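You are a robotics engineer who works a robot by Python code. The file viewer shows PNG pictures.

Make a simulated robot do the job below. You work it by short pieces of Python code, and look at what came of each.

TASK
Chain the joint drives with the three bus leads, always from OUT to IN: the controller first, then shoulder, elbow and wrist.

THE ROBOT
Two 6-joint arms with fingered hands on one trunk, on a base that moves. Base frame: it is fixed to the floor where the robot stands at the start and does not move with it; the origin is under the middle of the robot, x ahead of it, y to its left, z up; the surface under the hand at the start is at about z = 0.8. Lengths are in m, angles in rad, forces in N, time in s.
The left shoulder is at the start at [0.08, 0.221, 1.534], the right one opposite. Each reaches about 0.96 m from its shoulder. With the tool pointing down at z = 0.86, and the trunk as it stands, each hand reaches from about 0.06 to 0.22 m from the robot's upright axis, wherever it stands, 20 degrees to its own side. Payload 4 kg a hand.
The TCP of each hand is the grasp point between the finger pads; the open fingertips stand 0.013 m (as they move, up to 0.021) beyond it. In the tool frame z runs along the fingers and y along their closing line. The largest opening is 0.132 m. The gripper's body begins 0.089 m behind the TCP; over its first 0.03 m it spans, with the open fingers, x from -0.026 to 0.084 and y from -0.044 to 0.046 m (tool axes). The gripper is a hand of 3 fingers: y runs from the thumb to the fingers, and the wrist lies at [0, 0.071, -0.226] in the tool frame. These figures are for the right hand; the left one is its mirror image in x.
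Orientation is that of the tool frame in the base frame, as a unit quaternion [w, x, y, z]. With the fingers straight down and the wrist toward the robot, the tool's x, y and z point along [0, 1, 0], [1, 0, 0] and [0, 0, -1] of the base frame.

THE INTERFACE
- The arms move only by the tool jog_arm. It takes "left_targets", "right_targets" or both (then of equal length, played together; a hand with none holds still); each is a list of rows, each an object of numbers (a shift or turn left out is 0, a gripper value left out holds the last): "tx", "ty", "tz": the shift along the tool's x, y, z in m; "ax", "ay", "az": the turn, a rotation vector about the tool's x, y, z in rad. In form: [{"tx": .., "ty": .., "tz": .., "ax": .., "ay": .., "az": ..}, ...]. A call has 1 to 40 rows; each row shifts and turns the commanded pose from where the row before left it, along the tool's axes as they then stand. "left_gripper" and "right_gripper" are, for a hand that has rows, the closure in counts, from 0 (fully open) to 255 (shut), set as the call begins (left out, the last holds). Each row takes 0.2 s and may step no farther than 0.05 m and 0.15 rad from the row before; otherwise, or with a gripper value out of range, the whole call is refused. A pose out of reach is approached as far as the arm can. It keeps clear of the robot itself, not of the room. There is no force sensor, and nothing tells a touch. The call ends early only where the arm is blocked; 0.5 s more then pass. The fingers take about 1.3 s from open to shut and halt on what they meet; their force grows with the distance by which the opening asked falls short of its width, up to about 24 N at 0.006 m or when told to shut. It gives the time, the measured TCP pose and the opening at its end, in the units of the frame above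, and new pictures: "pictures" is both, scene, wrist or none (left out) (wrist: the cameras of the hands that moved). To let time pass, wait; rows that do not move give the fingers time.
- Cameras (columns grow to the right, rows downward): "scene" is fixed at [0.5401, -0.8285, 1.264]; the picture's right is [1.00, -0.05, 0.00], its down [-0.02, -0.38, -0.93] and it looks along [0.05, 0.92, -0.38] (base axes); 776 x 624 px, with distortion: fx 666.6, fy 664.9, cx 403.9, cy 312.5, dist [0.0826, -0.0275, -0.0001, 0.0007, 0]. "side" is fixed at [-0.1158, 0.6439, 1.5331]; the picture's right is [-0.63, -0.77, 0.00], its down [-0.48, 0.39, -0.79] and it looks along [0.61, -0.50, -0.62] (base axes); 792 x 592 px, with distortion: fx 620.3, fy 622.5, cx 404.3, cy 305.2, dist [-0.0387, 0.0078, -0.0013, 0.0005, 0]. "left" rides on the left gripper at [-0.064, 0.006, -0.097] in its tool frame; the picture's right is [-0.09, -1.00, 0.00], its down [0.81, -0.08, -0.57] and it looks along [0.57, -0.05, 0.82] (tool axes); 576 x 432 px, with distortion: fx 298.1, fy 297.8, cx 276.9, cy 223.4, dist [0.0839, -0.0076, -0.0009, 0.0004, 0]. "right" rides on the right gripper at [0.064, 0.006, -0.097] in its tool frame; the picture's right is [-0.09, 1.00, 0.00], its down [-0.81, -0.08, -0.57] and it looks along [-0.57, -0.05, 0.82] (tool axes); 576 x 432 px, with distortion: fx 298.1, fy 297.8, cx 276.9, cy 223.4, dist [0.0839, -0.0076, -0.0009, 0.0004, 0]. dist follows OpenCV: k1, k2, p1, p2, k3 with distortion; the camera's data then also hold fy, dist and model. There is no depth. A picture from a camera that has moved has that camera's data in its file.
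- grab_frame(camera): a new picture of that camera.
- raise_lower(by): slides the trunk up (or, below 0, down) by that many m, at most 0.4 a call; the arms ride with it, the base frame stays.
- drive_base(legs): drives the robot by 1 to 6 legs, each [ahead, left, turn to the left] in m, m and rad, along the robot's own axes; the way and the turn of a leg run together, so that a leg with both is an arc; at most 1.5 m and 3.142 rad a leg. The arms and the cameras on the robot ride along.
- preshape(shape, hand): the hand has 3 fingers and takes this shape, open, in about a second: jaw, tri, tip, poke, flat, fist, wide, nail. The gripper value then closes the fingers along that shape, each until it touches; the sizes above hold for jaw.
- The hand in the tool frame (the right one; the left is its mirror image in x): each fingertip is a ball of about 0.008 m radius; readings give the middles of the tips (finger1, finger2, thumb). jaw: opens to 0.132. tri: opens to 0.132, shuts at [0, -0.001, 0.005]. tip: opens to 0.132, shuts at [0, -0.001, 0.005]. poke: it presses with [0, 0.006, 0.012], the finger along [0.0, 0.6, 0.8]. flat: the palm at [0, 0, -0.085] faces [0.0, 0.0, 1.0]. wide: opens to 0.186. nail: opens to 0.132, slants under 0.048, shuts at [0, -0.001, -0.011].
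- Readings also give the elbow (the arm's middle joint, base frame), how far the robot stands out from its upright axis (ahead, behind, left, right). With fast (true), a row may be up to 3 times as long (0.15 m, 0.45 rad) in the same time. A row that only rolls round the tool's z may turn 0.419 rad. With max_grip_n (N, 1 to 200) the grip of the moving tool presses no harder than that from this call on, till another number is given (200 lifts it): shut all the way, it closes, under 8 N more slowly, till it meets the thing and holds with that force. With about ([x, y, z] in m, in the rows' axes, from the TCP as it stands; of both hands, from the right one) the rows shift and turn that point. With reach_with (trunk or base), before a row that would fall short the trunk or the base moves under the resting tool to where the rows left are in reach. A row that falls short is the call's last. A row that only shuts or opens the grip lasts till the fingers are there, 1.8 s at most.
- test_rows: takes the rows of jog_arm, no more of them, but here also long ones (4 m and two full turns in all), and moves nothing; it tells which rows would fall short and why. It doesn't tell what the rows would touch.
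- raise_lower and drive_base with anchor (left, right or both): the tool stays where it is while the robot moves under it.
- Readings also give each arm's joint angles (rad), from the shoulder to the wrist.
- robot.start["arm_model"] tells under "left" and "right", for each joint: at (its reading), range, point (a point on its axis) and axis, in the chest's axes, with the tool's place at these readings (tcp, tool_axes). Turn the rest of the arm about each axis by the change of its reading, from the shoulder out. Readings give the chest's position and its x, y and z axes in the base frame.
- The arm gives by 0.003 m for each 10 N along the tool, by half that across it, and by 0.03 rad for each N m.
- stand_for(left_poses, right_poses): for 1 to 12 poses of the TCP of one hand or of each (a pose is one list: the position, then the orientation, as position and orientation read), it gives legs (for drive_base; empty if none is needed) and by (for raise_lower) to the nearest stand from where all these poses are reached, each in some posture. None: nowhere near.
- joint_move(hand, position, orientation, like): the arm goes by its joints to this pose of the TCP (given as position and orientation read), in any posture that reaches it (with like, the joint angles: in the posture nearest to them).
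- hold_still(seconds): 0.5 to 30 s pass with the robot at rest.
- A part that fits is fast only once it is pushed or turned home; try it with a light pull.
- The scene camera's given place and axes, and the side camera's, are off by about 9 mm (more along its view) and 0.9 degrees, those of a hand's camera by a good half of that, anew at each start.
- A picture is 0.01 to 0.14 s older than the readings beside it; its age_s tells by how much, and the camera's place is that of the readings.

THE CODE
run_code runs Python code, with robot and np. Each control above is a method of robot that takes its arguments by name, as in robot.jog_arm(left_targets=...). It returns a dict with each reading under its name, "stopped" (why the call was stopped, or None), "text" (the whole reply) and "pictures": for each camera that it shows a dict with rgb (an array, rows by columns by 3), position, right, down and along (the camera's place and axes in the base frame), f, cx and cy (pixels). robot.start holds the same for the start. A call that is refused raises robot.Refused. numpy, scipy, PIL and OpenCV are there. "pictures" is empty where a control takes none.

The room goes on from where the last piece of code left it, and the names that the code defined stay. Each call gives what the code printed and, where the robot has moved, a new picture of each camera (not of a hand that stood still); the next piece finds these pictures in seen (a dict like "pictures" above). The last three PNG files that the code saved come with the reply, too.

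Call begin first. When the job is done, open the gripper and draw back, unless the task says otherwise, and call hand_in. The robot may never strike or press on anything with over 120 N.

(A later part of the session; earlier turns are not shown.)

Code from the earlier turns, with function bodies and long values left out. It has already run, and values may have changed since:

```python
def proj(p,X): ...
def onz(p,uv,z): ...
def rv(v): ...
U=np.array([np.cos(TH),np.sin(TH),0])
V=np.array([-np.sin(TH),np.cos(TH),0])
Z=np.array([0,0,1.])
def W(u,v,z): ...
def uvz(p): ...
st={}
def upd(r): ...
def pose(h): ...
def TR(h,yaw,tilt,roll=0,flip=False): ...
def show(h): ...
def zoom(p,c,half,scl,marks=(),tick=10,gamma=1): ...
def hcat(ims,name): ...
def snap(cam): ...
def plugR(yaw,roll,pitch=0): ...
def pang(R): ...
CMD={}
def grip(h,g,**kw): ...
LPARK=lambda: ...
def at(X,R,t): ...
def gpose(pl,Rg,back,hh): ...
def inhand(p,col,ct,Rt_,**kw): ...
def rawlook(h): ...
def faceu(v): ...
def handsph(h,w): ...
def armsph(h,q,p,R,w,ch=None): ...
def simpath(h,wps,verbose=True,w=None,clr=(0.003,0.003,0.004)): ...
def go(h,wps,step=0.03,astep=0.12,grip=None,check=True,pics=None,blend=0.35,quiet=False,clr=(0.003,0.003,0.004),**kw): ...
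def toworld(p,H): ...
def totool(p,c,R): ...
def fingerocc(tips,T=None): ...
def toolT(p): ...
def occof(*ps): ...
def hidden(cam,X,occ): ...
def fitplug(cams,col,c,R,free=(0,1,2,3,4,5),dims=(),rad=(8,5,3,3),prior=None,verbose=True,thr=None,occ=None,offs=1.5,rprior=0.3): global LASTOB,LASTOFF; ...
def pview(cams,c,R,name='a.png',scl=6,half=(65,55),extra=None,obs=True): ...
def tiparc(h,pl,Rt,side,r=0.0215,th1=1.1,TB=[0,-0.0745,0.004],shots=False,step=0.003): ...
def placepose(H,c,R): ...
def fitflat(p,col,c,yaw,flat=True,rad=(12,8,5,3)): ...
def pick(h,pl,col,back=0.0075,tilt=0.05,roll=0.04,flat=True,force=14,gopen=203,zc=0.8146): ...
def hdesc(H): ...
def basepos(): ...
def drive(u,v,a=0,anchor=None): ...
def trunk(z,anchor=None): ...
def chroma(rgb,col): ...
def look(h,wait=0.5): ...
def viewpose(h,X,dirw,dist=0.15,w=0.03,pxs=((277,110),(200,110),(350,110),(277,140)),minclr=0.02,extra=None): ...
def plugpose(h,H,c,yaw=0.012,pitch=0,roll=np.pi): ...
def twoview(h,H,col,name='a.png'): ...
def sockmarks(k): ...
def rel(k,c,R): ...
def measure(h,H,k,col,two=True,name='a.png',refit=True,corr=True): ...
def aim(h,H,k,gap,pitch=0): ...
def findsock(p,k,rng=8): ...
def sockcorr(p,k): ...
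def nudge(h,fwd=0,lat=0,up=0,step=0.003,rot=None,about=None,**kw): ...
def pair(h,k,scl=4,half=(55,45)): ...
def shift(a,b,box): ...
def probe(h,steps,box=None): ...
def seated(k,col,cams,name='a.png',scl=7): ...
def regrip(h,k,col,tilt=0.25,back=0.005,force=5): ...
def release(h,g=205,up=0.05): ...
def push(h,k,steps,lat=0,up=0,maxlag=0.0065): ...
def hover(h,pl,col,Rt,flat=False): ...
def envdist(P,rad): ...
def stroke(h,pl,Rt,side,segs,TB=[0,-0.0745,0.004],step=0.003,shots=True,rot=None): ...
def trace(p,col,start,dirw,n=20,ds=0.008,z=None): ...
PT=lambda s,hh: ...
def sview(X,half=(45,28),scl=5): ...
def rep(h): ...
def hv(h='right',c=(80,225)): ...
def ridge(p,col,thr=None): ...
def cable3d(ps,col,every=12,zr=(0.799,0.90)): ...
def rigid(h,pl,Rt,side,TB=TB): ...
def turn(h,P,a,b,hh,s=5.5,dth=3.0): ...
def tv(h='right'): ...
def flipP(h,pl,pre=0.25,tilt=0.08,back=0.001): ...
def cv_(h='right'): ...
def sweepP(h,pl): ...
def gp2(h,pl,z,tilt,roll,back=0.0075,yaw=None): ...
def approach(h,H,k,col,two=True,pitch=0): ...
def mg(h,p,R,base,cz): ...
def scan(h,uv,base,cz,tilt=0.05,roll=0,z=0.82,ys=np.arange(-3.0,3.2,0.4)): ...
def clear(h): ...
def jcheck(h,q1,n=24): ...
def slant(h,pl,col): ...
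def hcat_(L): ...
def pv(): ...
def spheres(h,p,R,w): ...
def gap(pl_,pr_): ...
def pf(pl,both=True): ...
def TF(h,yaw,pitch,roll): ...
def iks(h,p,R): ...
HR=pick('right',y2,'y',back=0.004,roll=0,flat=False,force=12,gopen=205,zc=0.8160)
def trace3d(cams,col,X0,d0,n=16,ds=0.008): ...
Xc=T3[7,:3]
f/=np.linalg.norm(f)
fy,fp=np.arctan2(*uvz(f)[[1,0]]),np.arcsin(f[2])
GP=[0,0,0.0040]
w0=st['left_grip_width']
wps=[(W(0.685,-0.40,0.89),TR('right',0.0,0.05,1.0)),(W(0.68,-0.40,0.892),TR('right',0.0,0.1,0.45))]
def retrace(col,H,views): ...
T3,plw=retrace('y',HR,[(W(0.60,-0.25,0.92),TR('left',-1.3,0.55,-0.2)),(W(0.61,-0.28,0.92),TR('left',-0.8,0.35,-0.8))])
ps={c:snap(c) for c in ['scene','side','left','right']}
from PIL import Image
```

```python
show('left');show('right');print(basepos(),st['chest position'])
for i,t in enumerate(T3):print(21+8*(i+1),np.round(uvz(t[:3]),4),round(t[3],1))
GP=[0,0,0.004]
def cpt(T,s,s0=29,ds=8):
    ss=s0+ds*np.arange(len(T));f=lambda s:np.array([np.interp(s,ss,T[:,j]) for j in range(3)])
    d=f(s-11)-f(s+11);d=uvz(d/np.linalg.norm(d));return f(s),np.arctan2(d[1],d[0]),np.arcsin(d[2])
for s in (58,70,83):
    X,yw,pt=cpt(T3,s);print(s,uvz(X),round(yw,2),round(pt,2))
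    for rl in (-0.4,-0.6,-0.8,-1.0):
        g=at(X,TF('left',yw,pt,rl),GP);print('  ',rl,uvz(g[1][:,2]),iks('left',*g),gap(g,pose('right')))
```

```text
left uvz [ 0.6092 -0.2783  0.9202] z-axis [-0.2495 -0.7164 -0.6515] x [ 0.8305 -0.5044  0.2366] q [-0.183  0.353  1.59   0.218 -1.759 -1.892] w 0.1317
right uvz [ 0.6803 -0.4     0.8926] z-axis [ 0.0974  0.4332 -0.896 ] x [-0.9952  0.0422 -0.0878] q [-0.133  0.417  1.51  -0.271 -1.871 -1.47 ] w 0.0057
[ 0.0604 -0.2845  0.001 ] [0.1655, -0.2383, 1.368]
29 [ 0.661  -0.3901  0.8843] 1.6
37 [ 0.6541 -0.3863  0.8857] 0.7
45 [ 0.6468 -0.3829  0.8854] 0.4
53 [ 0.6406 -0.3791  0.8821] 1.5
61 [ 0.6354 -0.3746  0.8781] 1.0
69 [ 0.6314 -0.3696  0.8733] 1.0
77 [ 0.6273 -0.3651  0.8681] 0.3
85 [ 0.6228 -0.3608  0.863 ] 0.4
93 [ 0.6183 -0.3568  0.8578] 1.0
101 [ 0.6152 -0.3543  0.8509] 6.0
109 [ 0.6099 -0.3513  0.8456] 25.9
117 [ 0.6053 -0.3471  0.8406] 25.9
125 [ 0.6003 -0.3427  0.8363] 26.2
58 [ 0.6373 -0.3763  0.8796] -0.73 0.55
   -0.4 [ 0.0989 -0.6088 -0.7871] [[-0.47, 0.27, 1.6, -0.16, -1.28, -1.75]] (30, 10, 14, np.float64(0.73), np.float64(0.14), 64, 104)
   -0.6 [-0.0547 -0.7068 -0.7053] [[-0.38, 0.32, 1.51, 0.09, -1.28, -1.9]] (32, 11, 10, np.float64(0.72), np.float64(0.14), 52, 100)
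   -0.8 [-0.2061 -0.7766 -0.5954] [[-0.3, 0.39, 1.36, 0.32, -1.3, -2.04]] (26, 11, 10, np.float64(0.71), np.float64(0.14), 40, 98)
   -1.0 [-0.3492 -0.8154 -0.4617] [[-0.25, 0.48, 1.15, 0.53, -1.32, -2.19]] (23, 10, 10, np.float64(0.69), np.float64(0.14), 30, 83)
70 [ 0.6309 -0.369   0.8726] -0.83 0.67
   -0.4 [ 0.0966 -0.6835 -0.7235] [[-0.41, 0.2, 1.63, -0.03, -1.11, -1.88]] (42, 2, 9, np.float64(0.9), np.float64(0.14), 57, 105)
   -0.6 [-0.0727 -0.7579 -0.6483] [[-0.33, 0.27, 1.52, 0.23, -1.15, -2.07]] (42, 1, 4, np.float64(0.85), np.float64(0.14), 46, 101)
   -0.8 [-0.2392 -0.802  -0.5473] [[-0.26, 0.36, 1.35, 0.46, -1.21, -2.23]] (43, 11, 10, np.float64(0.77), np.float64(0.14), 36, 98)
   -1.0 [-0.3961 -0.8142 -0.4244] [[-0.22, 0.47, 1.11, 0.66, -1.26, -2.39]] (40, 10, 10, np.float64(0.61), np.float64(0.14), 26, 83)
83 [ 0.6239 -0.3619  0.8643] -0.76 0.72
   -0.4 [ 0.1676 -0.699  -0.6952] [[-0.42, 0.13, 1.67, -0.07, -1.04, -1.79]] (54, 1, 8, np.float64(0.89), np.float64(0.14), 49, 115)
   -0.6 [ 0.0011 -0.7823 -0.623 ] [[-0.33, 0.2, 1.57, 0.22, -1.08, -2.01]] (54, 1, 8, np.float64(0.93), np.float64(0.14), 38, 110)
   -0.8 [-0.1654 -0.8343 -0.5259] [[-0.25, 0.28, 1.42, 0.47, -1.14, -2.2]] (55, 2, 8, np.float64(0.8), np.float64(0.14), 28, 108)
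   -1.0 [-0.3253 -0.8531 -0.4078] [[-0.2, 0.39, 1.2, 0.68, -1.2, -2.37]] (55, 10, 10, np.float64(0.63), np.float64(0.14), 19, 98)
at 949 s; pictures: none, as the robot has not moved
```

```python
pR=look('right',0);cw,Rw=toworld(pR,HR);print(uvz(cw),pang(Rw));hdesc(HR)
X,yw,pt=cpt(T3,58)
for rl in (-0.2,-0.4,-0.6):
  for dl in (-0.45,-0.6,-0.75):
    g=at(X,TF('left',yw,pt,rl),GP);Q=rv(U*dl)
    for dv,dz in ((0,0.0),(0.05,0.01)):
        off=V*dv+Z*dz
        g2=(cw+Q@(g[0]-cw)+off,Q@g[1])
        r2=at(cw+off-U*0.0075,TF('right',0,0.05,0.45+dl+np.pi/2),[0,0,0.0055])
        print(rl,dl,dv,'L z',np.round(uvz(g2[1][:,2]),2),gap(g2,r2),iks('left',*g2),iks('right',*r2), 'now',gap(g,pose('right'))[0])
```

```text
[ 0.6896 -0.3966  0.8819] [-0.1453  1.978  -0.0235]
in hand c [-8.2 -1.6  9.7] axis [-0.988 -0.141  0.055] wide [-0.062  0.044 -0.997]
-0.2 -0.45 0 L z [ 0.25 -0.8  -0.54] (43, 0, 0, np.float64(0.94), np.float64(0.46), 42, 110) [[-0.41, 0.13, 1.63, -0.0, -0.96, -1.58]] [[0.23, 0.57, 0.76, 0.85, -1.55, -1.94]] now 29
-0.2 -0.45 0.05 L z [ 0.25 -0.8  -0.54] (43, 0, 0, np.float64(0.86), np.float64(0.48), 52, 110) [[-0.3, 0.08, 1.71, 0.09, -1.0, -1.71]] [[0.14, 0.51, 0.88, 0.87, -1.53, -1.83]] now 29
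-0.2 -0.6 0 L z [ 0.25 -0.87 -0.42] (43, 0, 0, np.float64(0.99), np.float64(0.42), 32, 110) [[-0.37, 0.11, 1.58, 0.16, -0.83, -1.62]] [[0.2, 0.51, 0.96, 0.71, -1.59, -1.82]] now 29
-0.2 -0.6 0.05 L z [ 0.25 -0.87 -0.42] (43, 0, 0, np.float64(0.91), np.float64(0.44), 42, 110) [[-0.25, 0.07, 1.66, 0.27, -0.9, -1.75]] [[0.11, 0.47, 1.05, 0.72, -1.57, -1.72]] now 29
-0.2 -0.75 0 L z [ 0.25 -0.93 -0.28] (43, 0, 0, np.float64(1.06), np.float64(0.38), 23, 110) [[-0.33, 0.09, 1.51, 0.37, -0.71, -1.7]] [[0.17, 0.47, 1.11, 0.57, -1.63, -1.73]] now 29
-0.2 -0.75 0.05 L z [ 0.25 -0.93 -0.28] (43, 0, 0, np.float64(0.98), np.float64(0.39), 33, 110) [[-0.21, 0.06, 1.58, 0.47, -0.79, -1.84]] [[0.08, 0.45, 1.17, 0.57, -1.62, -1.63]] now 29
-0.4 -0.45 0 L z [ 0.1  -0.89 -0.44] (35, 0, 0, np.float64(1.05), np.float64(0.46), 33, 104) [[-0.31, 0.18, 1.52, 0.33, -0.94, -1.85]] [[0.23, 0.57, 0.76, 0.85, -1.55, -1.94]] now 30
-0.4 -0.45 0.05 L z [ 0.1  -0.89 -0.44] (35, 0, 0, np.float64(0.97), np.float64(0.48), 43, 104) [[-0.2, 0.14, 1.59, 0.4, -1.02, -1.95]] [[0.14, 0.51, 0.88, 0.87, -1.53, -1.83]] now 30
-0.4 -0.6 0 L z [ 0.1  -0.95 -0.31] (35, 0, 0, np.float64(1.06), np.float64(0.42), 25, 104) [[-0.28, 0.16, 1.45, 0.54, -0.84, -1.94]] [[0.2, 0.51, 0.96, 0.71, -1.59, -1.82]] now 30
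-0.4 -0.6 0.05 L z [ 0.1  -0.95 -0.31] (35, 0, 0, np.float64(0.96), np.float64(0.44), 35, 104) [[-0.17, 0.13, 1.51, 0.6, -0.93, -2.04]] [[0.11, 0.47, 1.05, 0.72, -1.57, -1.72]] now 30
-0.4 -0.75 0 L z [ 0.1  -0.98 -0.16] (35, 0, 0, np.float64(0.91), np.float64(0.38), 16, 104) [[-0.25, 0.17, 1.34, 0.78, -0.75, -2.09]] [[0.17, 0.47, 1.11, 0.57, -1.63, -1.73]] now 30
-0.4 -0.75 0.05 L z [ 0.1  -0.98 -0.16] (35, 0, 0, np.float64(0.84), np.float64(0.39), 26, 104) [[-0.14, 0.14, 1.41, 0.83, -0.85, -2.16]] [[0.08, 0.45, 1.17, 0.57, -1.62, -1.63]] now 30
-0.6 -0.45 0 L z [-0.05 -0.94 -0.33] (28, 0, 0, np.float64(0.9), np.float64(0.46), 26, 101) [[-0.24, 0.25, 1.35, 0.63, -0.98, -2.1]] [[0.23, 0.57, 0.76, 0.85, -1.55, -1.94]] now 32
-0.6 -0.45 0.05 L z [-0.05 -0.94 -0.33] (28, 0, 0, np.float64(0.83), np.float64(0.48), 36, 100) [[-0.14, 0.23, 1.42, 0.67, -1.07, -2.17]] [[0.14, 0.51, 0.88, 0.87, -1.53, -1.83]] now 32
-0.6 -0.6 0 L z [-0.05 -0.98 -0.18] (28, 0, 0, np.float64(0.76), np.float64(0.42), 19, 101) [[-0.21, 0.26, 1.25, 0.86, -0.9, -2.24]] [[0.2, 0.51, 0.96, 0.71, -1.59, -1.82]] now 32
-0.6 -0.6 0.05 L z [-0.05 -0.98 -0.18] (28, 0, 0, np.float64(0.71), np.float64(0.44), 29, 100) [[-0.11, 0.23, 1.32, 0.88, -1.01, -2.29]] [[0.11, 0.47, 1.05, 0.72, -1.57, -1.72]] now 32
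-0.6 -0.75 0 L z [-0.05 -1.   -0.03] (28, 0, 0, np.float64(0.57), np.float64(0.38), 3, 103) [[-0.2, 0.28, 1.11, 1.12, -0.85, -2.43]] [[0.17, 0.47, 1.11, 0.57, -1.63, -1.73]] now 32
-0.6 -0.75 0.05 L z [-0.05 -1.   -0.03] (28, 0, 0, np.float64(0.56), np.float64(0.39), 13, 100) [[-0.09, 0.25, 1.18, 1.11, -0.96, -2.44]] [[0.08, 0.45, 1.17, 0.57, -1.62, -1.63]] now 32
at 949 s; pictures: none, as the robot has not moved
```

```python
gL=at(X,TF('left',yw,pt,-0.3),GP)
pre=(gL[0]-gL[1][:,2]*0.035,gL[1])
grip('left',185)
print(simpath('left',[pre]))
go('left',pre,step=0.015,astep=0.08)
pL=look('left');pR=look('right',0)
hcat([zoom(pL,(281,200),(130,130),2,marks=[proj(pL,T3[:,:3])],tick=50),zoom(pR,(270,140),(130,130),2,marks=[proj(pR,T3[:,:3])],tick=50)],'a.png')
```

```text
grip 185 w 0.0369 [[-0.0113, 0.0259, 0.005], [0.0117, 0.0263, 0.0042], [0.0, -0.0253, 0.0037]]
  q [-0.48  0.24  1.74 -0.27 -1.37 -1.73] margin 0.29 err 0.0000 clear table/box/arm mm [ 88. 131.  17.] [0, 2, 0]
True
left at [ 0.6304 -0.3558  0.9114] err mm [-0.1 -1.  -0.1] rad [-0.002  0.001 -0.   ] w 0.037
at 954 s; pictures: scene, left, side, a.png
```

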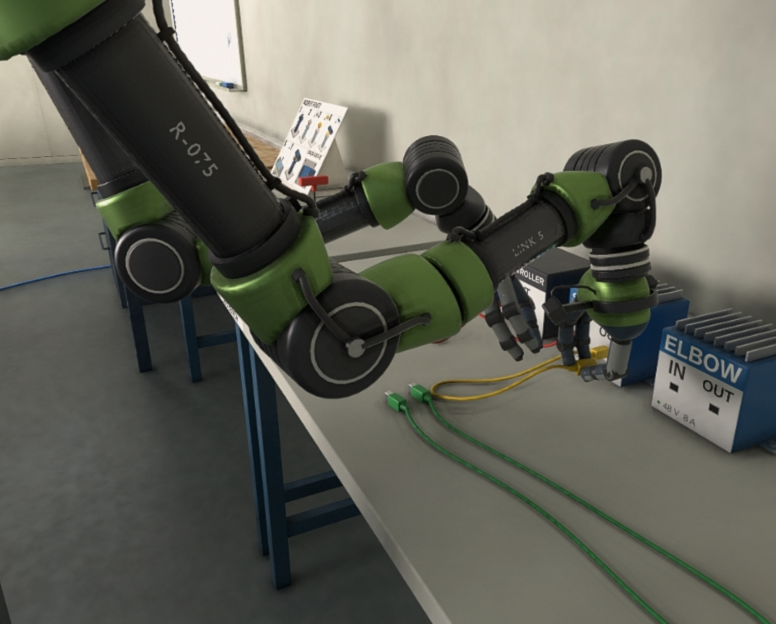

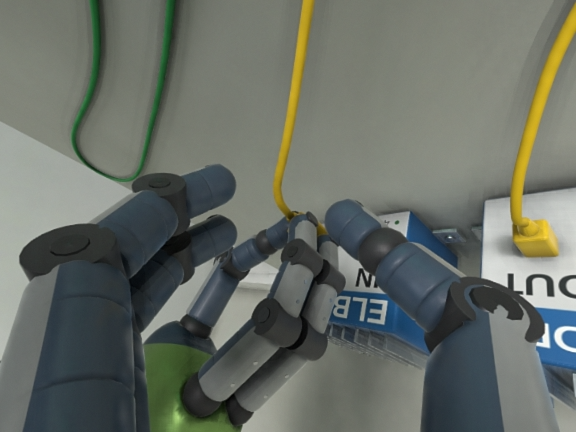

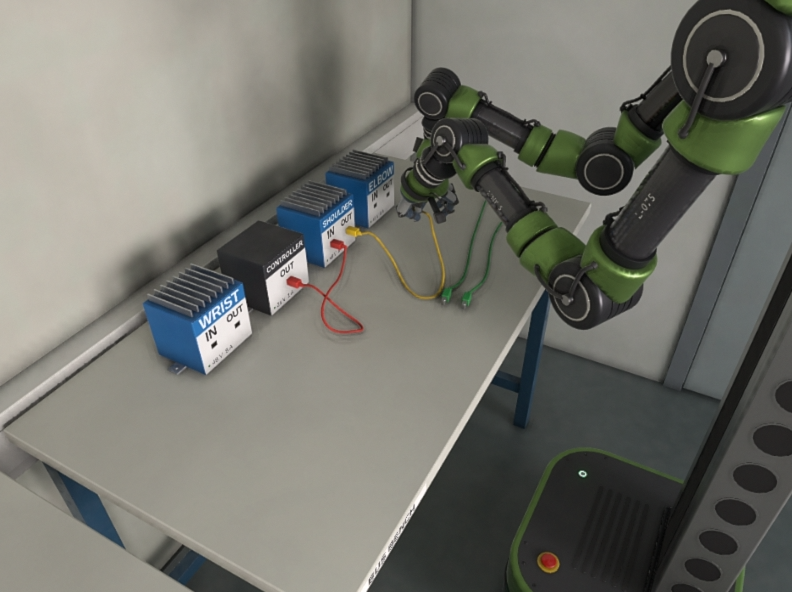

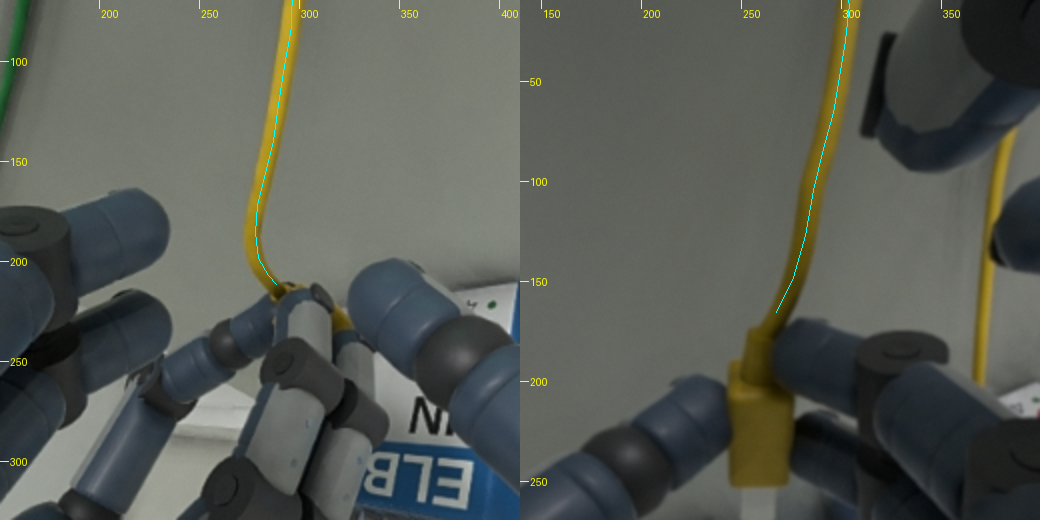

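```python
go('left',gL,step=0.007,astep=0.05,blend=0)
pL=look('left');pR=look('right',0)
Tp,TRr=toolT(pL)
print('cable in left tool frame',np.round((T3[1:7,:3]-Tp)@TRr*1000,1))
hcat([zoom(pL,(281,200),(90,90),3,marks=[proj(pL,T3[:,:3])],tick=50),zoom(pR,(290,100),(100,100),3,marks=[proj(pR,T3[:,:3])]+[proj(pR,Tp+TRr@t)[0] for t in pL['tips']],tick=50)],'a.png')
```

```text
left at [ 0.6376 -0.3747  0.8805] err mm [ 1.  -0.6 -2.4] rad [-0.002 -0.     0.005] w 0.037
cable in left tool frame [[ 19.6  -2.3   3.7]
 [ 12.9   0.9   0.8]
 [  5.1   2.5   0.3]
 [ -2.9   2.6   0.1]
 [-10.8   1.3   0.6]
 [-18.7   0.3   1.6]]
at 956 s; pictures: scene, left, side, a.png
```

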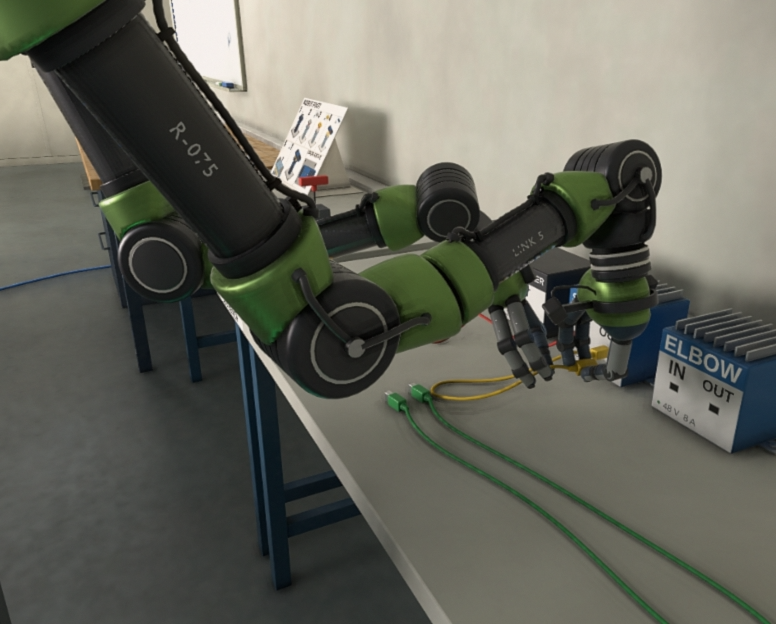

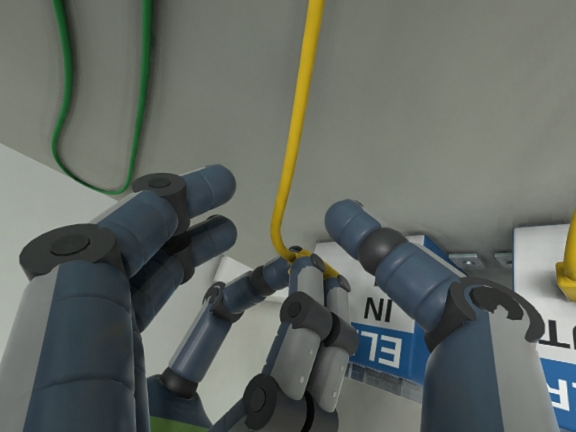

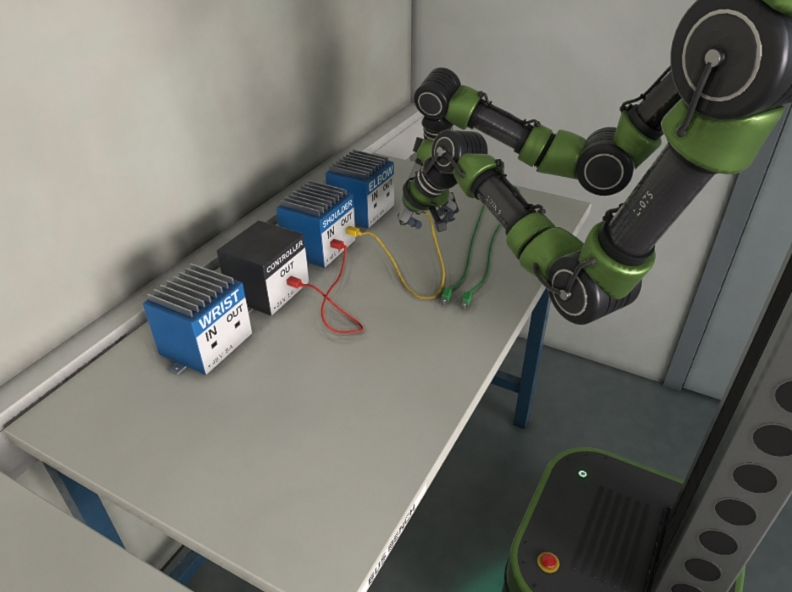

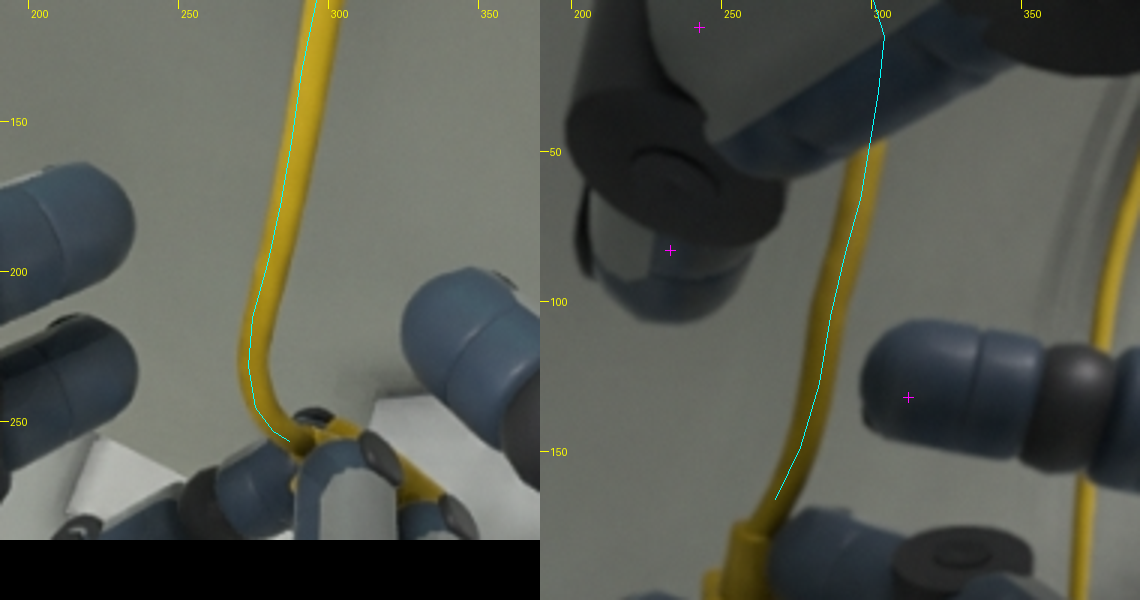

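```python
p_,R_=CMD['left']
go('left',(p_+R_@np.array([0,0.0015,-0.0032]),R_),step=0.003,blend=0)
pL=look('left');Tp,TRr=toolT(pL)
print('cable in left tool frame',np.round((T3[1:7,:3]-Tp)@TRr*1000,1))
ims=[zoom(pL,(281,200),(90,90),2,tick=50)]
grip('left',225,max_grip_n=6);pL=look('left');ims.append(zoom(pL,(281,200),(90,90),2,tick=50))
grip('left',255,max_grip_n=6);upd(robot.hold_still(seconds=1));pL=look('left');pR=look('right',0);print(st['left_grip_width'],st['left_fingertips'])
ims+= [zoom(pL,(281,200),(90,90),2,tick=50),zoom(pR,(280,130),(90,90),2,tick=50)]
hcat(ims,'a.png')
```

```text
left at [ 0.635  -0.3744  0.8856] err mm [ 0.1 -1.1 -0.3] rad [-0.003 -0.     0.   ] w 0.037
cable in left tool frame [[ 19.   -5.4   8.8]
 [ 12.2  -2.1   5.9]
 [  4.4  -0.6   5.4]
 [ -3.6  -0.5   5.2]
 [-11.5  -1.8   5.7]
 [-19.3  -2.8   6.7]]
grip 225 w 0.0153 [[-0.0121, 0.016, 0.0049], [0.0112, 0.0159, 0.0051], [-0.0003, -0.0176, 0.0043]]
grip 255 w 0.0001 [[-0.0123, 0.0058, 0.0077], [0.0121, 0.0058, 0.0068], [0.0007, -0.0099, 0.006]]
0.0001 [[-0.0123, 0.0047, 0.007], [0.0122, 0.0047, 0.0071], [-0.0001, -0.0081, 0.0051]]
at 962 s; pictures: scene, left, side, a.png
```

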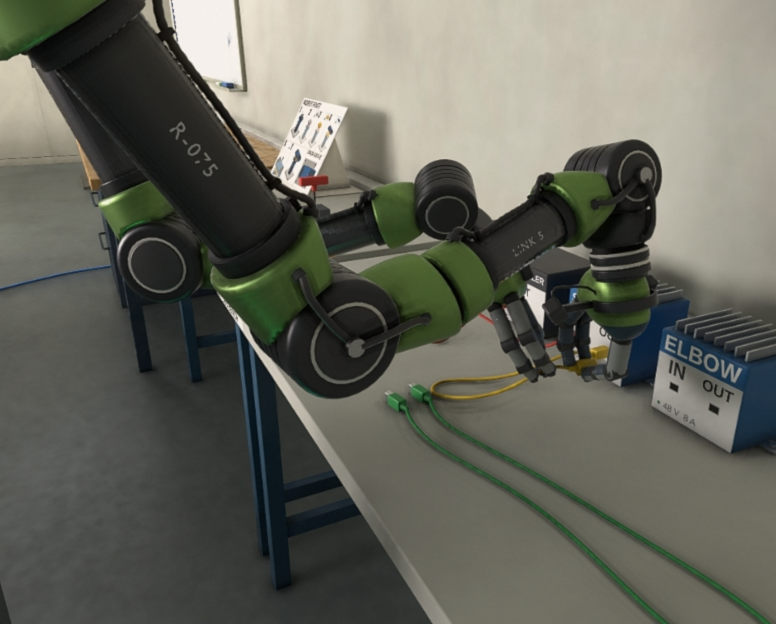

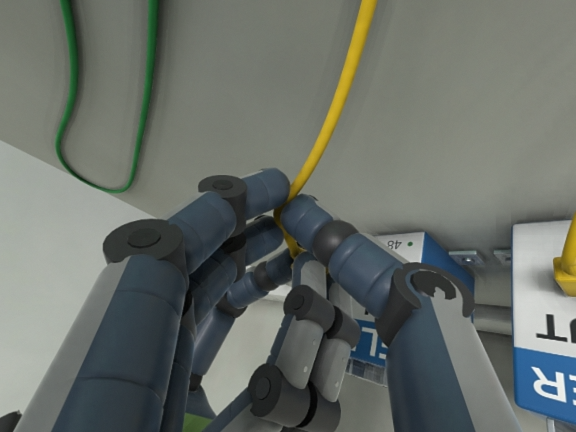

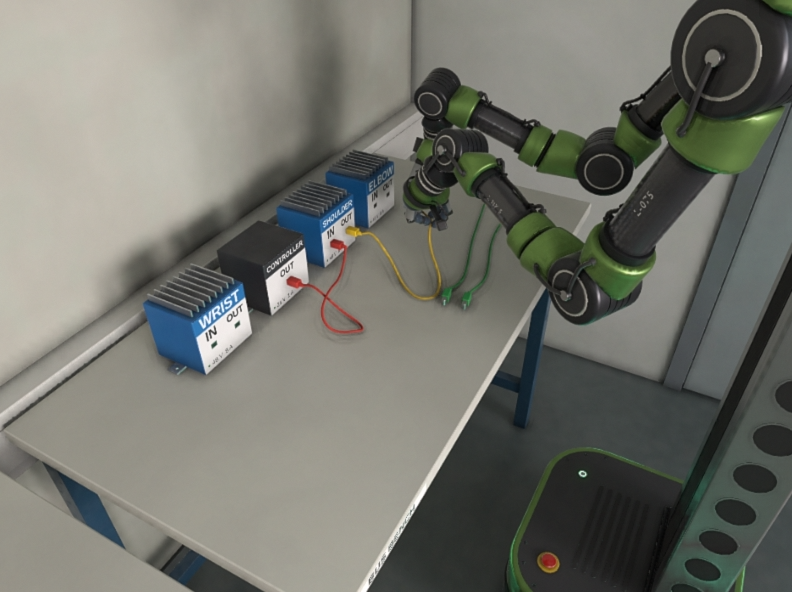

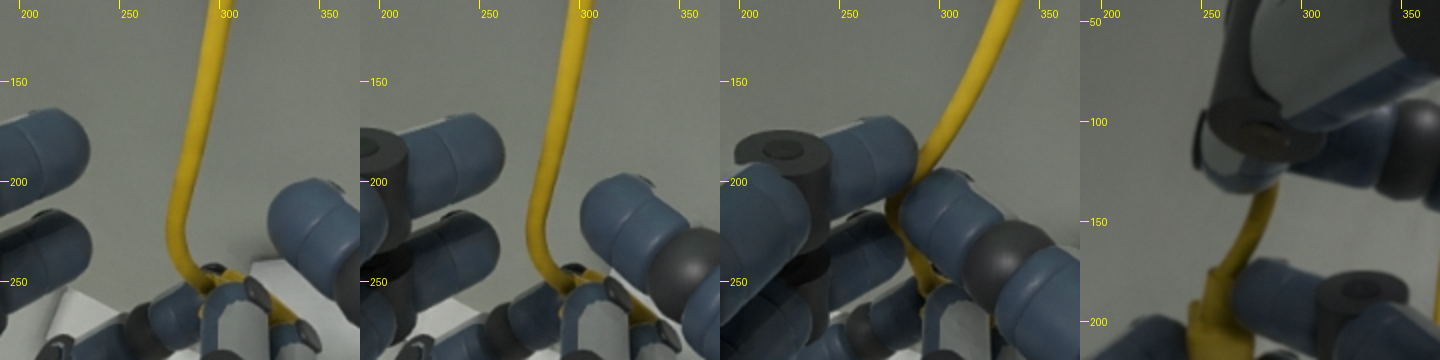

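```python
ims=[cv_('right')]
for g in (228,212,185):
    grip('right',g);upd(robot.hold_still(seconds=0.7));ims.append(cv_('right'))
hcat(ims,'a.png')
```

```text
grip 228 w 0.015 [[0.0131, 0.0152, 0.0051], [-0.0123, 0.0161, 0.0049], [0.0001, -0.0167, 0.0044]]
grip 212 w 0.022 [[0.0122, 0.0187, 0.0054], [-0.0126, 0.0187, 0.005], [-0.0007, -0.0196, 0.0038]]
grip 185 w 0.0356 [[0.0117, 0.0258, 0.0052], [-0.0121, 0.0263, 0.0044], [0.0, -0.0272, 0.0041]]
at 967 s; pictures: scene, right, side, a.png
```

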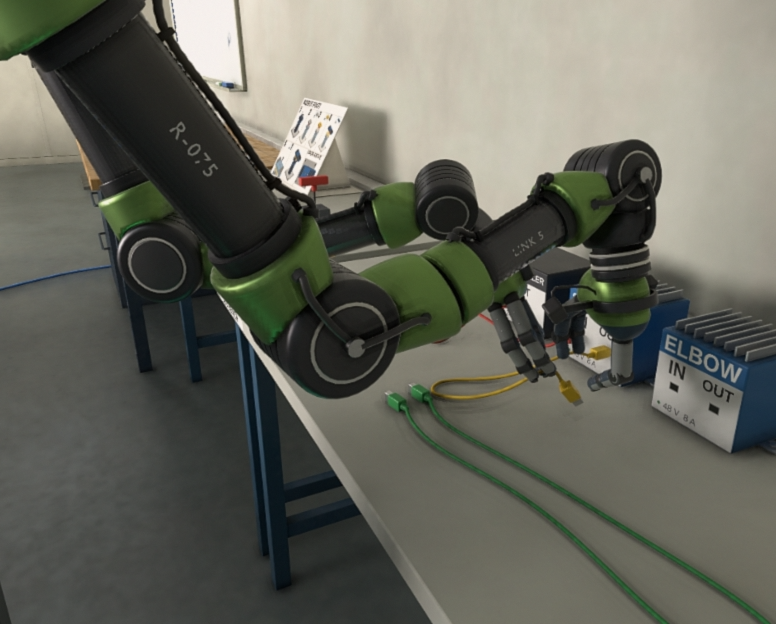

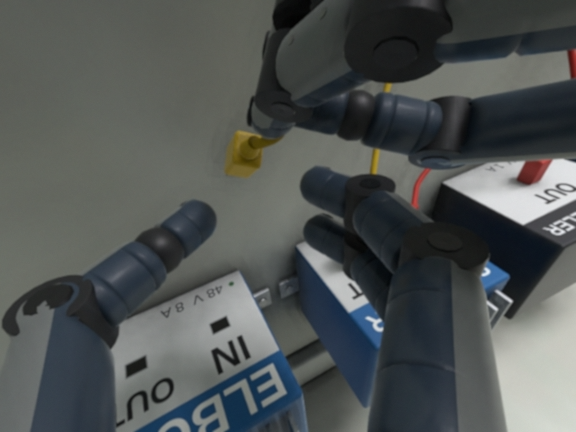

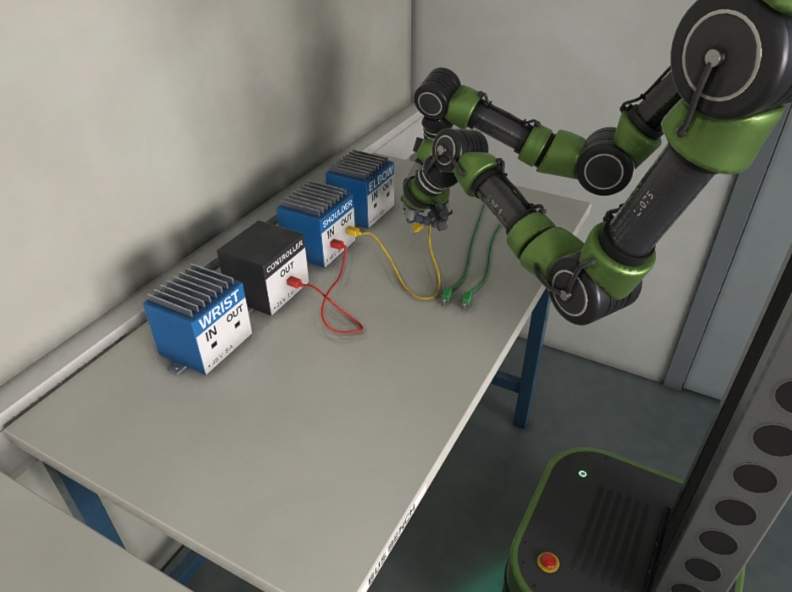

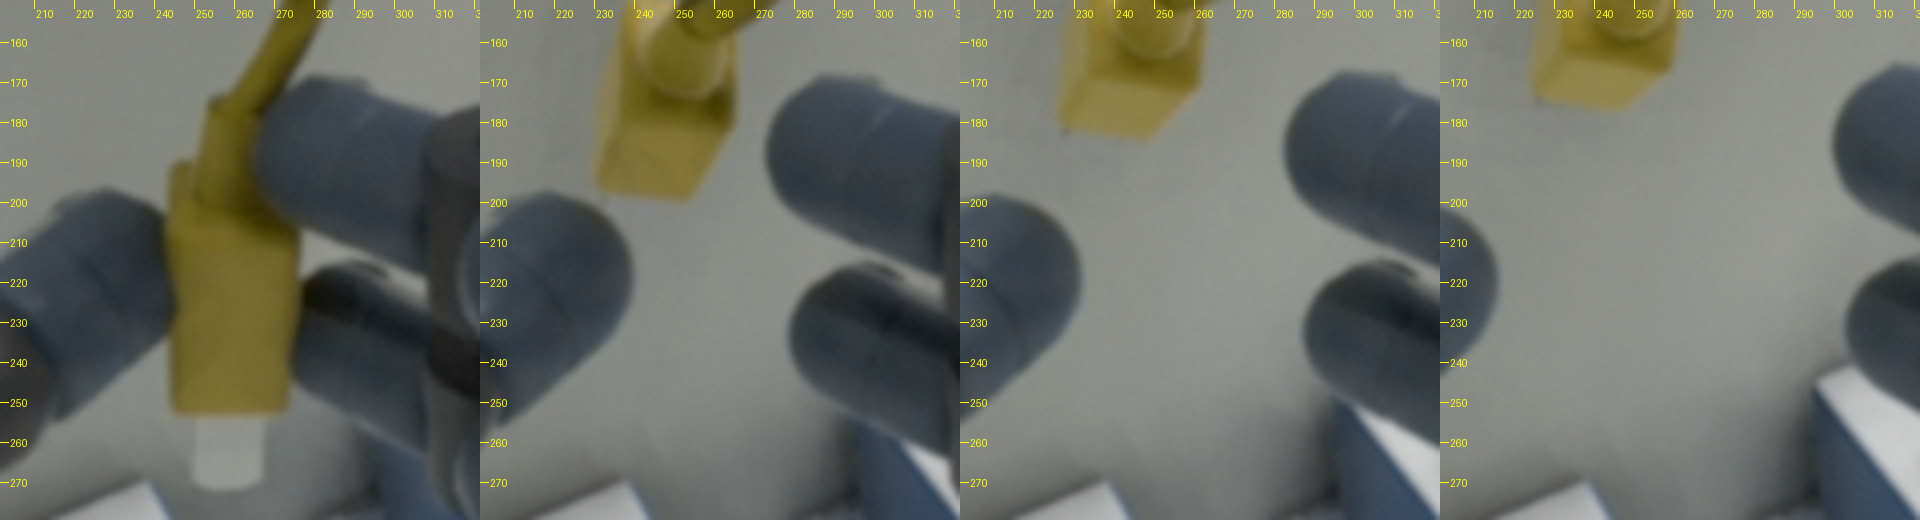

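```python
pR0=look('right');
g1_=(W(0.69,-0.44,0.905),TR('right',0,0.0,0.6));g2_=(W(0.67,-0.45,0.885),TF('right',0,-0.3,1.1))
print(simpath('right',[g1_,g2_]))
go('right',[g1_,g2_],step=0.015,astep=0.08)
upd(robot.hold_still(seconds=2));pR=look('right');pL=look('left',0)
hcat([Image.fromarray(pL['rgb']),Image.fromarray(pR['rgb'])],'a.png')
```

```text
q [ 0.01  0.51  1.37 -0.1  -1.88 -1.61] margin 0.13 err 0.0000 clear table/box/arm mm [70. 91. 18.] [0, 5, 8]
  q [ 0.2   0.64  0.9   0.36 -1.89 -1.65] margin 0.10 err 0.0000 clear table/box/arm mm [50. 90. 34.] [1, 6, 8]
True
right at [ 0.6693 -0.451   0.8838] err mm [-0.7 -1.  -1.2] rad [ 0.     0.    -0.001] w 0.0358
at 973 s; pictures: scene, right, side, a.png
```

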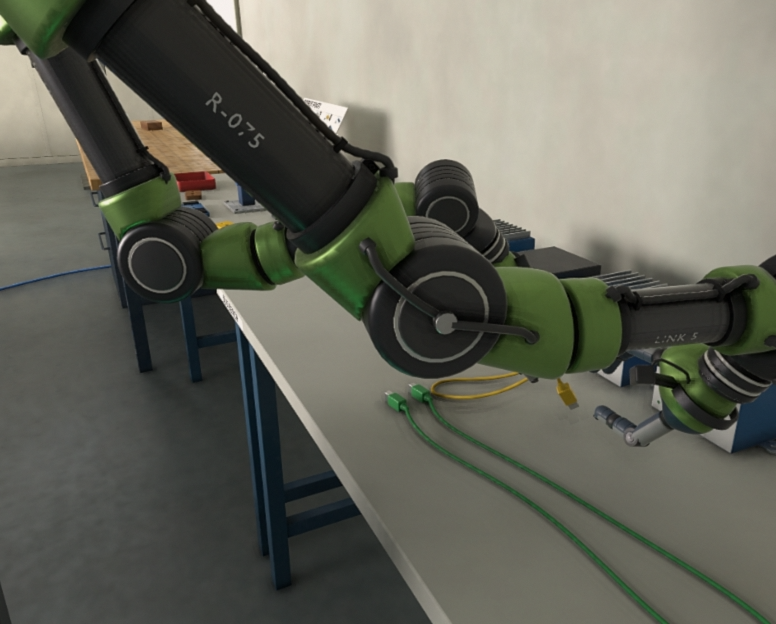

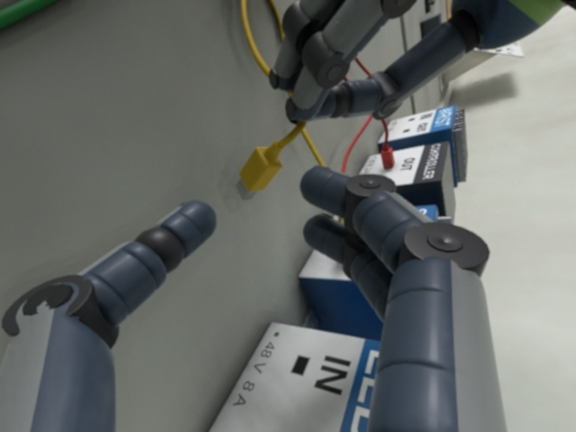

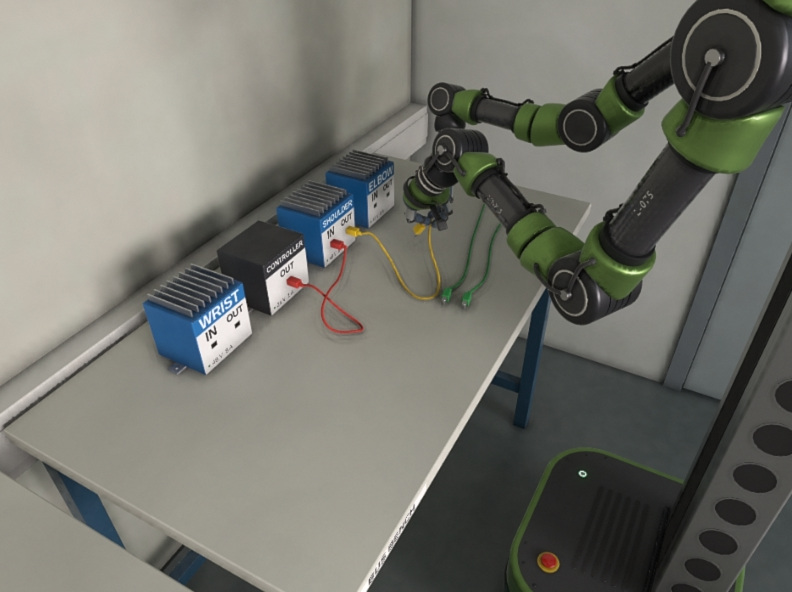

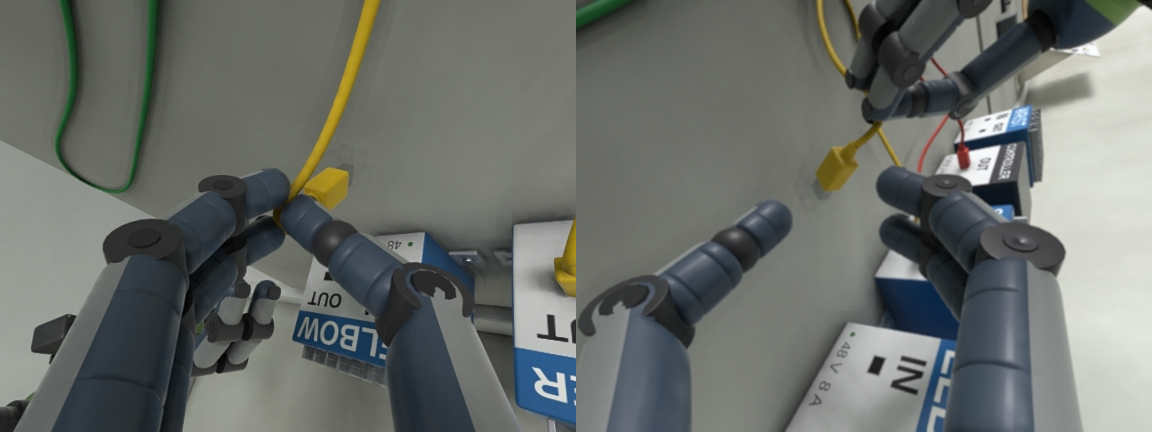

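```python
def tri2(cams,uvs):
    A=np.zeros((3,3));b=np.zeros(3)
    for p,uv in zip(cams,uvs):
        o=np.array(p['position']);d=onz(p,uv,0.5)-o;d/=np.linalg.norm(d);M=np.eye(3)-np.outer(d,d);A+=M;b+=M@o
    return np.linalg.solve(A,b)
c0=tri2([pL,pR],[(326,188),(260,168)]);print(uvz(c0),proj(pL,c0),proj(pR,c0))
res=[]
for rl in (np.pi/2-0.6,np.pi/2,np.pi/2+0.6,np.pi):
    c_,R_=fitplug([pL,pR],'y',c0,plugR(-0.2,rl,-1.0),occ=occof(pL,pR),rad=(8,8,5,3,3));res.append((c_,R_))
pview([pL,pR],*res[1],'a.png',half=(45,45),scl=8,obs=False)
```

```text
[ 0.669  -0.3874  0.845 ] [[326.8062 189.4157]] [[258.7895 167.2879]]
fit n [39, 61] med 0.63 c [ 0.6714 -0.3841  0.8418] yaw,roll,pitch [-0.62  0.23 -0.84] {} sig [0.0005 0.0011 0.0006 0.034  0.0151 0.0335] off [-4.1 -0.2  0.7  0.1]
fit n [40, 54] med 0.16 c [ 0.6701 -0.3873  0.8448] yaw,roll,pitch [-0.048  2.    -0.994] {} sig [0.0005 0.0009 0.0005 0.0157 0.0108 0.0178] off [-2.1 -0.3  0.5  0.2]
fit n [40, 55] med 0.16 c [ 0.6703 -0.3872  0.8448] yaw,roll,pitch [-0.044  2.007 -0.994] {} sig [0.0005 0.0009 0.0005 0.0156 0.0107 0.0175] off [-2.5 -0.2  0.4  0.1]
fit n [40, 55] med 0.51 c [ 0.6696 -0.3877  0.8443] yaw,roll,pitch [-0.177 -2.805 -0.981] {} sig [0.0006 0.0006 0.0008 0.0293 0.0149 0.0267] off [-0.2 -0.5  2.3  0.4]
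at 973 s; pictures: a.png
```

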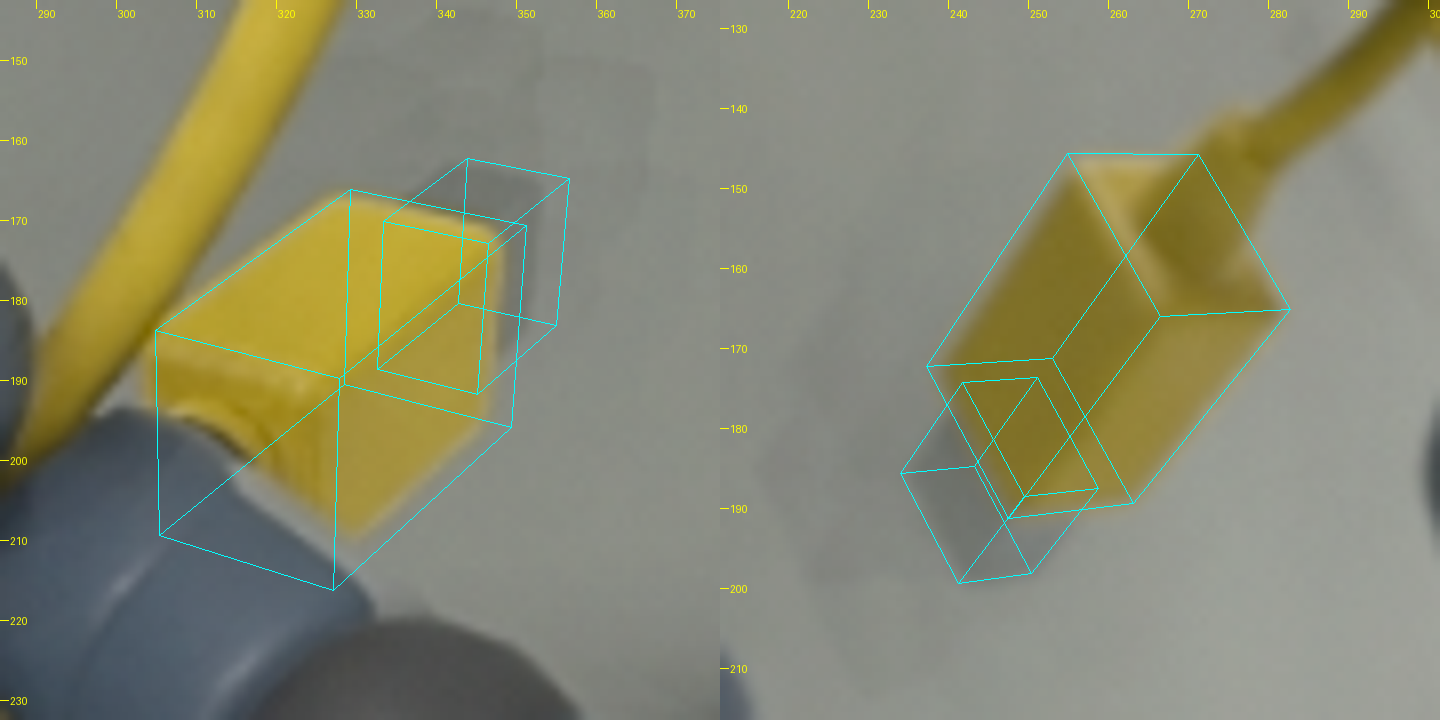

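```python
cw,Rw=res[1]
HT=(np.array([-0.0075,0,0.0055]),None)
def narrow(c,R,tilt=0.05,back=0.0075,dz=0.0055,flip=False):
    y,r,p=pang(R);Rt=TF('right',y,p,r-(np.pi if flip else 0))@rv([0,tilt,0])
    return at(c-R[:,0]*back,Rt,[0,0,dz])
print(np.round(TR('right',0,0.05,0).T@TR('right',0,0,0),3), np.round(rv([0,0.05,0]).T,3))
gl=CMD['left']
for psi in (-0.6,-0.3,0,0.3):
  for dv,dz in ((0,0.05),(0,0.09),(0.06,0.05),(0.06,0.09),(0.12,0.07)):
    Q=rv(Z*psi);off=V*dv+Z*dz-U*0.02
    g2=(cw+Q@(gl[0]-cw)+off,Q@gl[1]);r2=narrow(cw+off,Q@Rw)
    A,ra,ma=spheres('right',*r2,0.035);d,db=envdist(A,ra)
    print(psi,dv,dz,'Rz',np.round(uvz(r2[1][:,2]),2),gap(g2,r2),'Rclear',round(d.min()*1000),round(db.min()*1000),iks('left',*g2),iks('right',*r2))
```

```text
[[ 0.999  0.     0.05 ]
 [-0.     1.     0.   ]
 [-0.05  -0.     0.999]] [[ 0.999  0.    -0.05 ]
 [ 0.     1.     0.   ]
 [ 0.05   0.     0.999]]
-0.6 0 0.05 Rz [0.8  0.53 0.27] (39, 8, 14, np.float64(0.59), np.float64(0.69), 123, 94) Rclear 21 132 [[-0.36, 0.36, 1.63, 0.18, -1.35, -2.41]] [[0.17, -0.02, 1.34, 1.52, -1.31, -0.82]]
-0.6 0 0.09 Rz [0.8  0.53 0.27] (39, 8, 14, np.float64(0.55), np.float64(0.69), 163, 104) Rclear 61 133 [[-0.36, 0.4, 1.7, 0.18, -1.46, -2.39]] [[0.17, -0.05, 1.5, 1.48, -1.32, -0.69]]
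-0.6 0.06 0.05 Rz [0.8  0.53 0.27] (39, 8, 14, np.float64(0.49), np.float64(0.86), 123, 94) Rclear 21 130 [[-0.24, 0.31, 1.7, 0.25, -1.4, -2.51]] [[-0.0, -0.03, 1.35, 1.55, -1.15, -0.81]]
-0.6 0.06 0.09 Rz [0.8  0.53 0.27] (39, 8, 14, np.float64(0.51), np.float64(0.85), 163, 104) Rclear 61 131 [[-0.24, 0.35, 1.77, 0.25, -1.5, -2.48]] [[-0.0, -0.06, 1.51, 1.5, -1.15, -0.67]]
-0.6 0.12 0.07 Rz [0.8  0.53 0.27] (39, 8, 14, np.float64(0.4), np.float64(1.02), 143, 97) Rclear 41 130 [[-0.12, 0.31, 1.77, 0.32, -1.49, -2.6]] [[-0.17, -0.03, 1.42, 1.56, -0.98, -0.74]]
-0.3 0 0.05 Rz [0.61 0.74 0.27] (39, 8, 14, np.float64(0.64), np.float64(0.34), 123, 110) Rclear 21 125 [[-0.43, 0.28, 1.75, -0.05, -1.37, -2.06]] [[0.24, 0.18, 1.1, 1.42, -1.67, -0.89]]
-0.3 0 0.09 Rz [0.61 0.74 0.27] (39, 8, 14, np.float64(0.53), np.float64(0.32), 163, 119) Rclear 61 127 [[-0.43, 0.32, 1.81, -0.05, -1.47, -2.06]] [[0.24, 0.14, 1.28, 1.44, -1.69, -0.76]]
-0.3 0.06 0.05 Rz [0.61 0.74 0.27] (39, 8, 14, np.float64(0.62), np.float64(0.48), 123, 110) Rclear 21 124 [[-0.31, 0.23, 1.82, 0.02, -1.39, -2.17]] [[0.1, 0.15, 1.14, 1.46, -1.53, -0.87]]
-0.3 0.06 0.09 Rz [0.61 0.74 0.27] (39, 8, 14, np.float64(0.51), np.float64(0.46), 163, 119) Rclear 61 125 [[-0.31, 0.27, 1.89, 0.02, -1.5, -2.17]] [[0.1, 0.11, 1.32, 1.46, -1.55, -0.73]]
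-0.3 0.12 0.07 Rz [0.61 0.74 0.27] (39, 8, 14, np.float64(0.54), np.float64(0.61), 143, 113) Rclear 41 123 [[-0.18, 0.21, 1.91, 0.11, -1.46, -2.28]] [[-0.05, 0.12, 1.24, 1.49, -1.4, -0.78]]
0 0 0.05 Rz [0.36 0.89 0.27] (39, 8, 14, np.float64(0.56), np.float64(0.09), 123, 129) Rclear 21 114 [[-0.53, 0.25, 1.8, -0.29, -1.44, -1.71]] [[0.25, 0.44, 0.71, 1.27, -1.92, -1.09]]
0 0 0.09 Rz [0.36 0.89 0.27] (39, 8, 14, np.float64(0.46), np.float64(0.04), 163, 136) Rclear 61 116 [[-0.53, 0.29, 1.86, -0.29, -1.55, -1.74]] [[0.25, 0.37, 0.96, 1.34, -1.97, -0.91]]
0 0.06 0.05 Rz [0.36 0.89 0.27] (39, 8, 14, np.float64(0.57), np.float64(0.18), 123, 129) Rclear 21 114 [[-0.41, 0.18, 1.89, -0.22, -1.44, -1.82]] [[0.13, 0.39, 0.79, 1.34, -1.82, -1.02]]
0 0.06 0.09 Rz [0.36 0.89 0.27] (39, 8, 14, np.float64(0.46), np.float64(0.15), 163, 136) Rclear 61 115 [[-0.41, 0.22, 1.96, -0.22, -1.55, -1.84]] [[0.13, 0.33, 1.02, 1.38, -1.86, -0.86]]
0 0.12 0.07 Rz [0.36 0.89 0.27] (39, 8, 14, np.float64(0.52), np.float64(0.28), 143, 132) Rclear 41 112 [[-0.27, 0.15, 1.99, -0.14, -1.49, -1.95]] [[0.0, 0.34, 0.93, 1.4, -1.73, -0.91]]
0.3 0 0.05 Rz [0.08 0.96 0.27] (39, 8, 14, np.float64(0.43), -1, 123, 148) Rclear 21 97 [[-0.64, 0.26, 1.78, -0.5, -1.58, -1.37]] []
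0.3 0 0.09 Rz [0.08 0.96 0.27] (39, 8, 14, np.float64(0.33), -1, 163, 155) Rclear 61 98 [[-0.64, 0.3, 1.85, -0.5, -1.68, -1.42]] []
0.3 0.06 0.05 Rz [0.08 0.96 0.27] (39, 8, 14, np.float64(0.45), -1, 123, 148) Rclear 21 73 [[-0.52, 0.18, 1.89, -0.44, -1.56, -1.48]] []
0.3 0.06 0.09 Rz [0.08 0.96 0.27] (39, 8, 14, np.float64(0.34), -1, 163, 155) Rclear 61 73 [[-0.52, 0.22, 1.96, -0.45, -1.66, -1.52]] []
0.3 0.12 0.07 Rz [0.08 0.96 0.27] (39, 8, 14, np.float64(0.42), -1, 143, 152) Rclear 41 65 [[-0.39, 0.13, 2.01, -0.38, -1.59, -1.61]] []
at 973 s; pictures: none, as the robot has not moved
```

```python
def narrow(c,R,tilt=0.05,back=0.0075,dz=0.0055,flip=False):
    y,r,p=pang(R);Rt=TF('right',y,p,r-(np.pi if flip else 0))@rv([0,-tilt,0])
    return at(c-R[:,0]*back,Rt,[0,0,dz])
HL_=totool(pL,cw,Rw)
Q=rv(Z*-0.4);off=V*0.02+Z*0.09-U*0.02
g2=(cw+Q@(gl[0]-cw)+off,Q@gl[1]);r2=narrow(cw+off,Q@Rw)
print(simpath('left',[g2]))
go('left',g2,step=0.01,astep=0.04)
pre=(r2[0]-r2[1][:,2]*0.04,r2[1])
mid=(W(0.65,-0.46,0.93),TF('right',-0.2,-0.5,1.4))
print(simpath('right',[mid,pre]))
```

```text
q [-0.37  0.33  1.81  0.05 -1.47 -2.21] margin 0.53 err 0.0000 clear table/box/arm mm [ 78. 127.  39.] [4, 2, 8]
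True
left at [ 0.6226 -0.342   0.9746] err mm [-0.6 -1.4 -1.3] rad [0.005 0.001 0.004] w 0.0001
  q [ 0.32  0.47  1.13  0.74 -2.01 -1.3 ] margin 0.00 err 0.0150 clear table/box/arm mm [55. 94. 84.] [2, 6, 8]
  q [ 0.25 -0.05  1.54  1.39 -1.56 -0.62] margin 0.00 err 0.0150 clear table/box/arm mm [ 73. 120.  37.] [16, 5, 8]
False
at 976 s; pictures: scene, left, side
```

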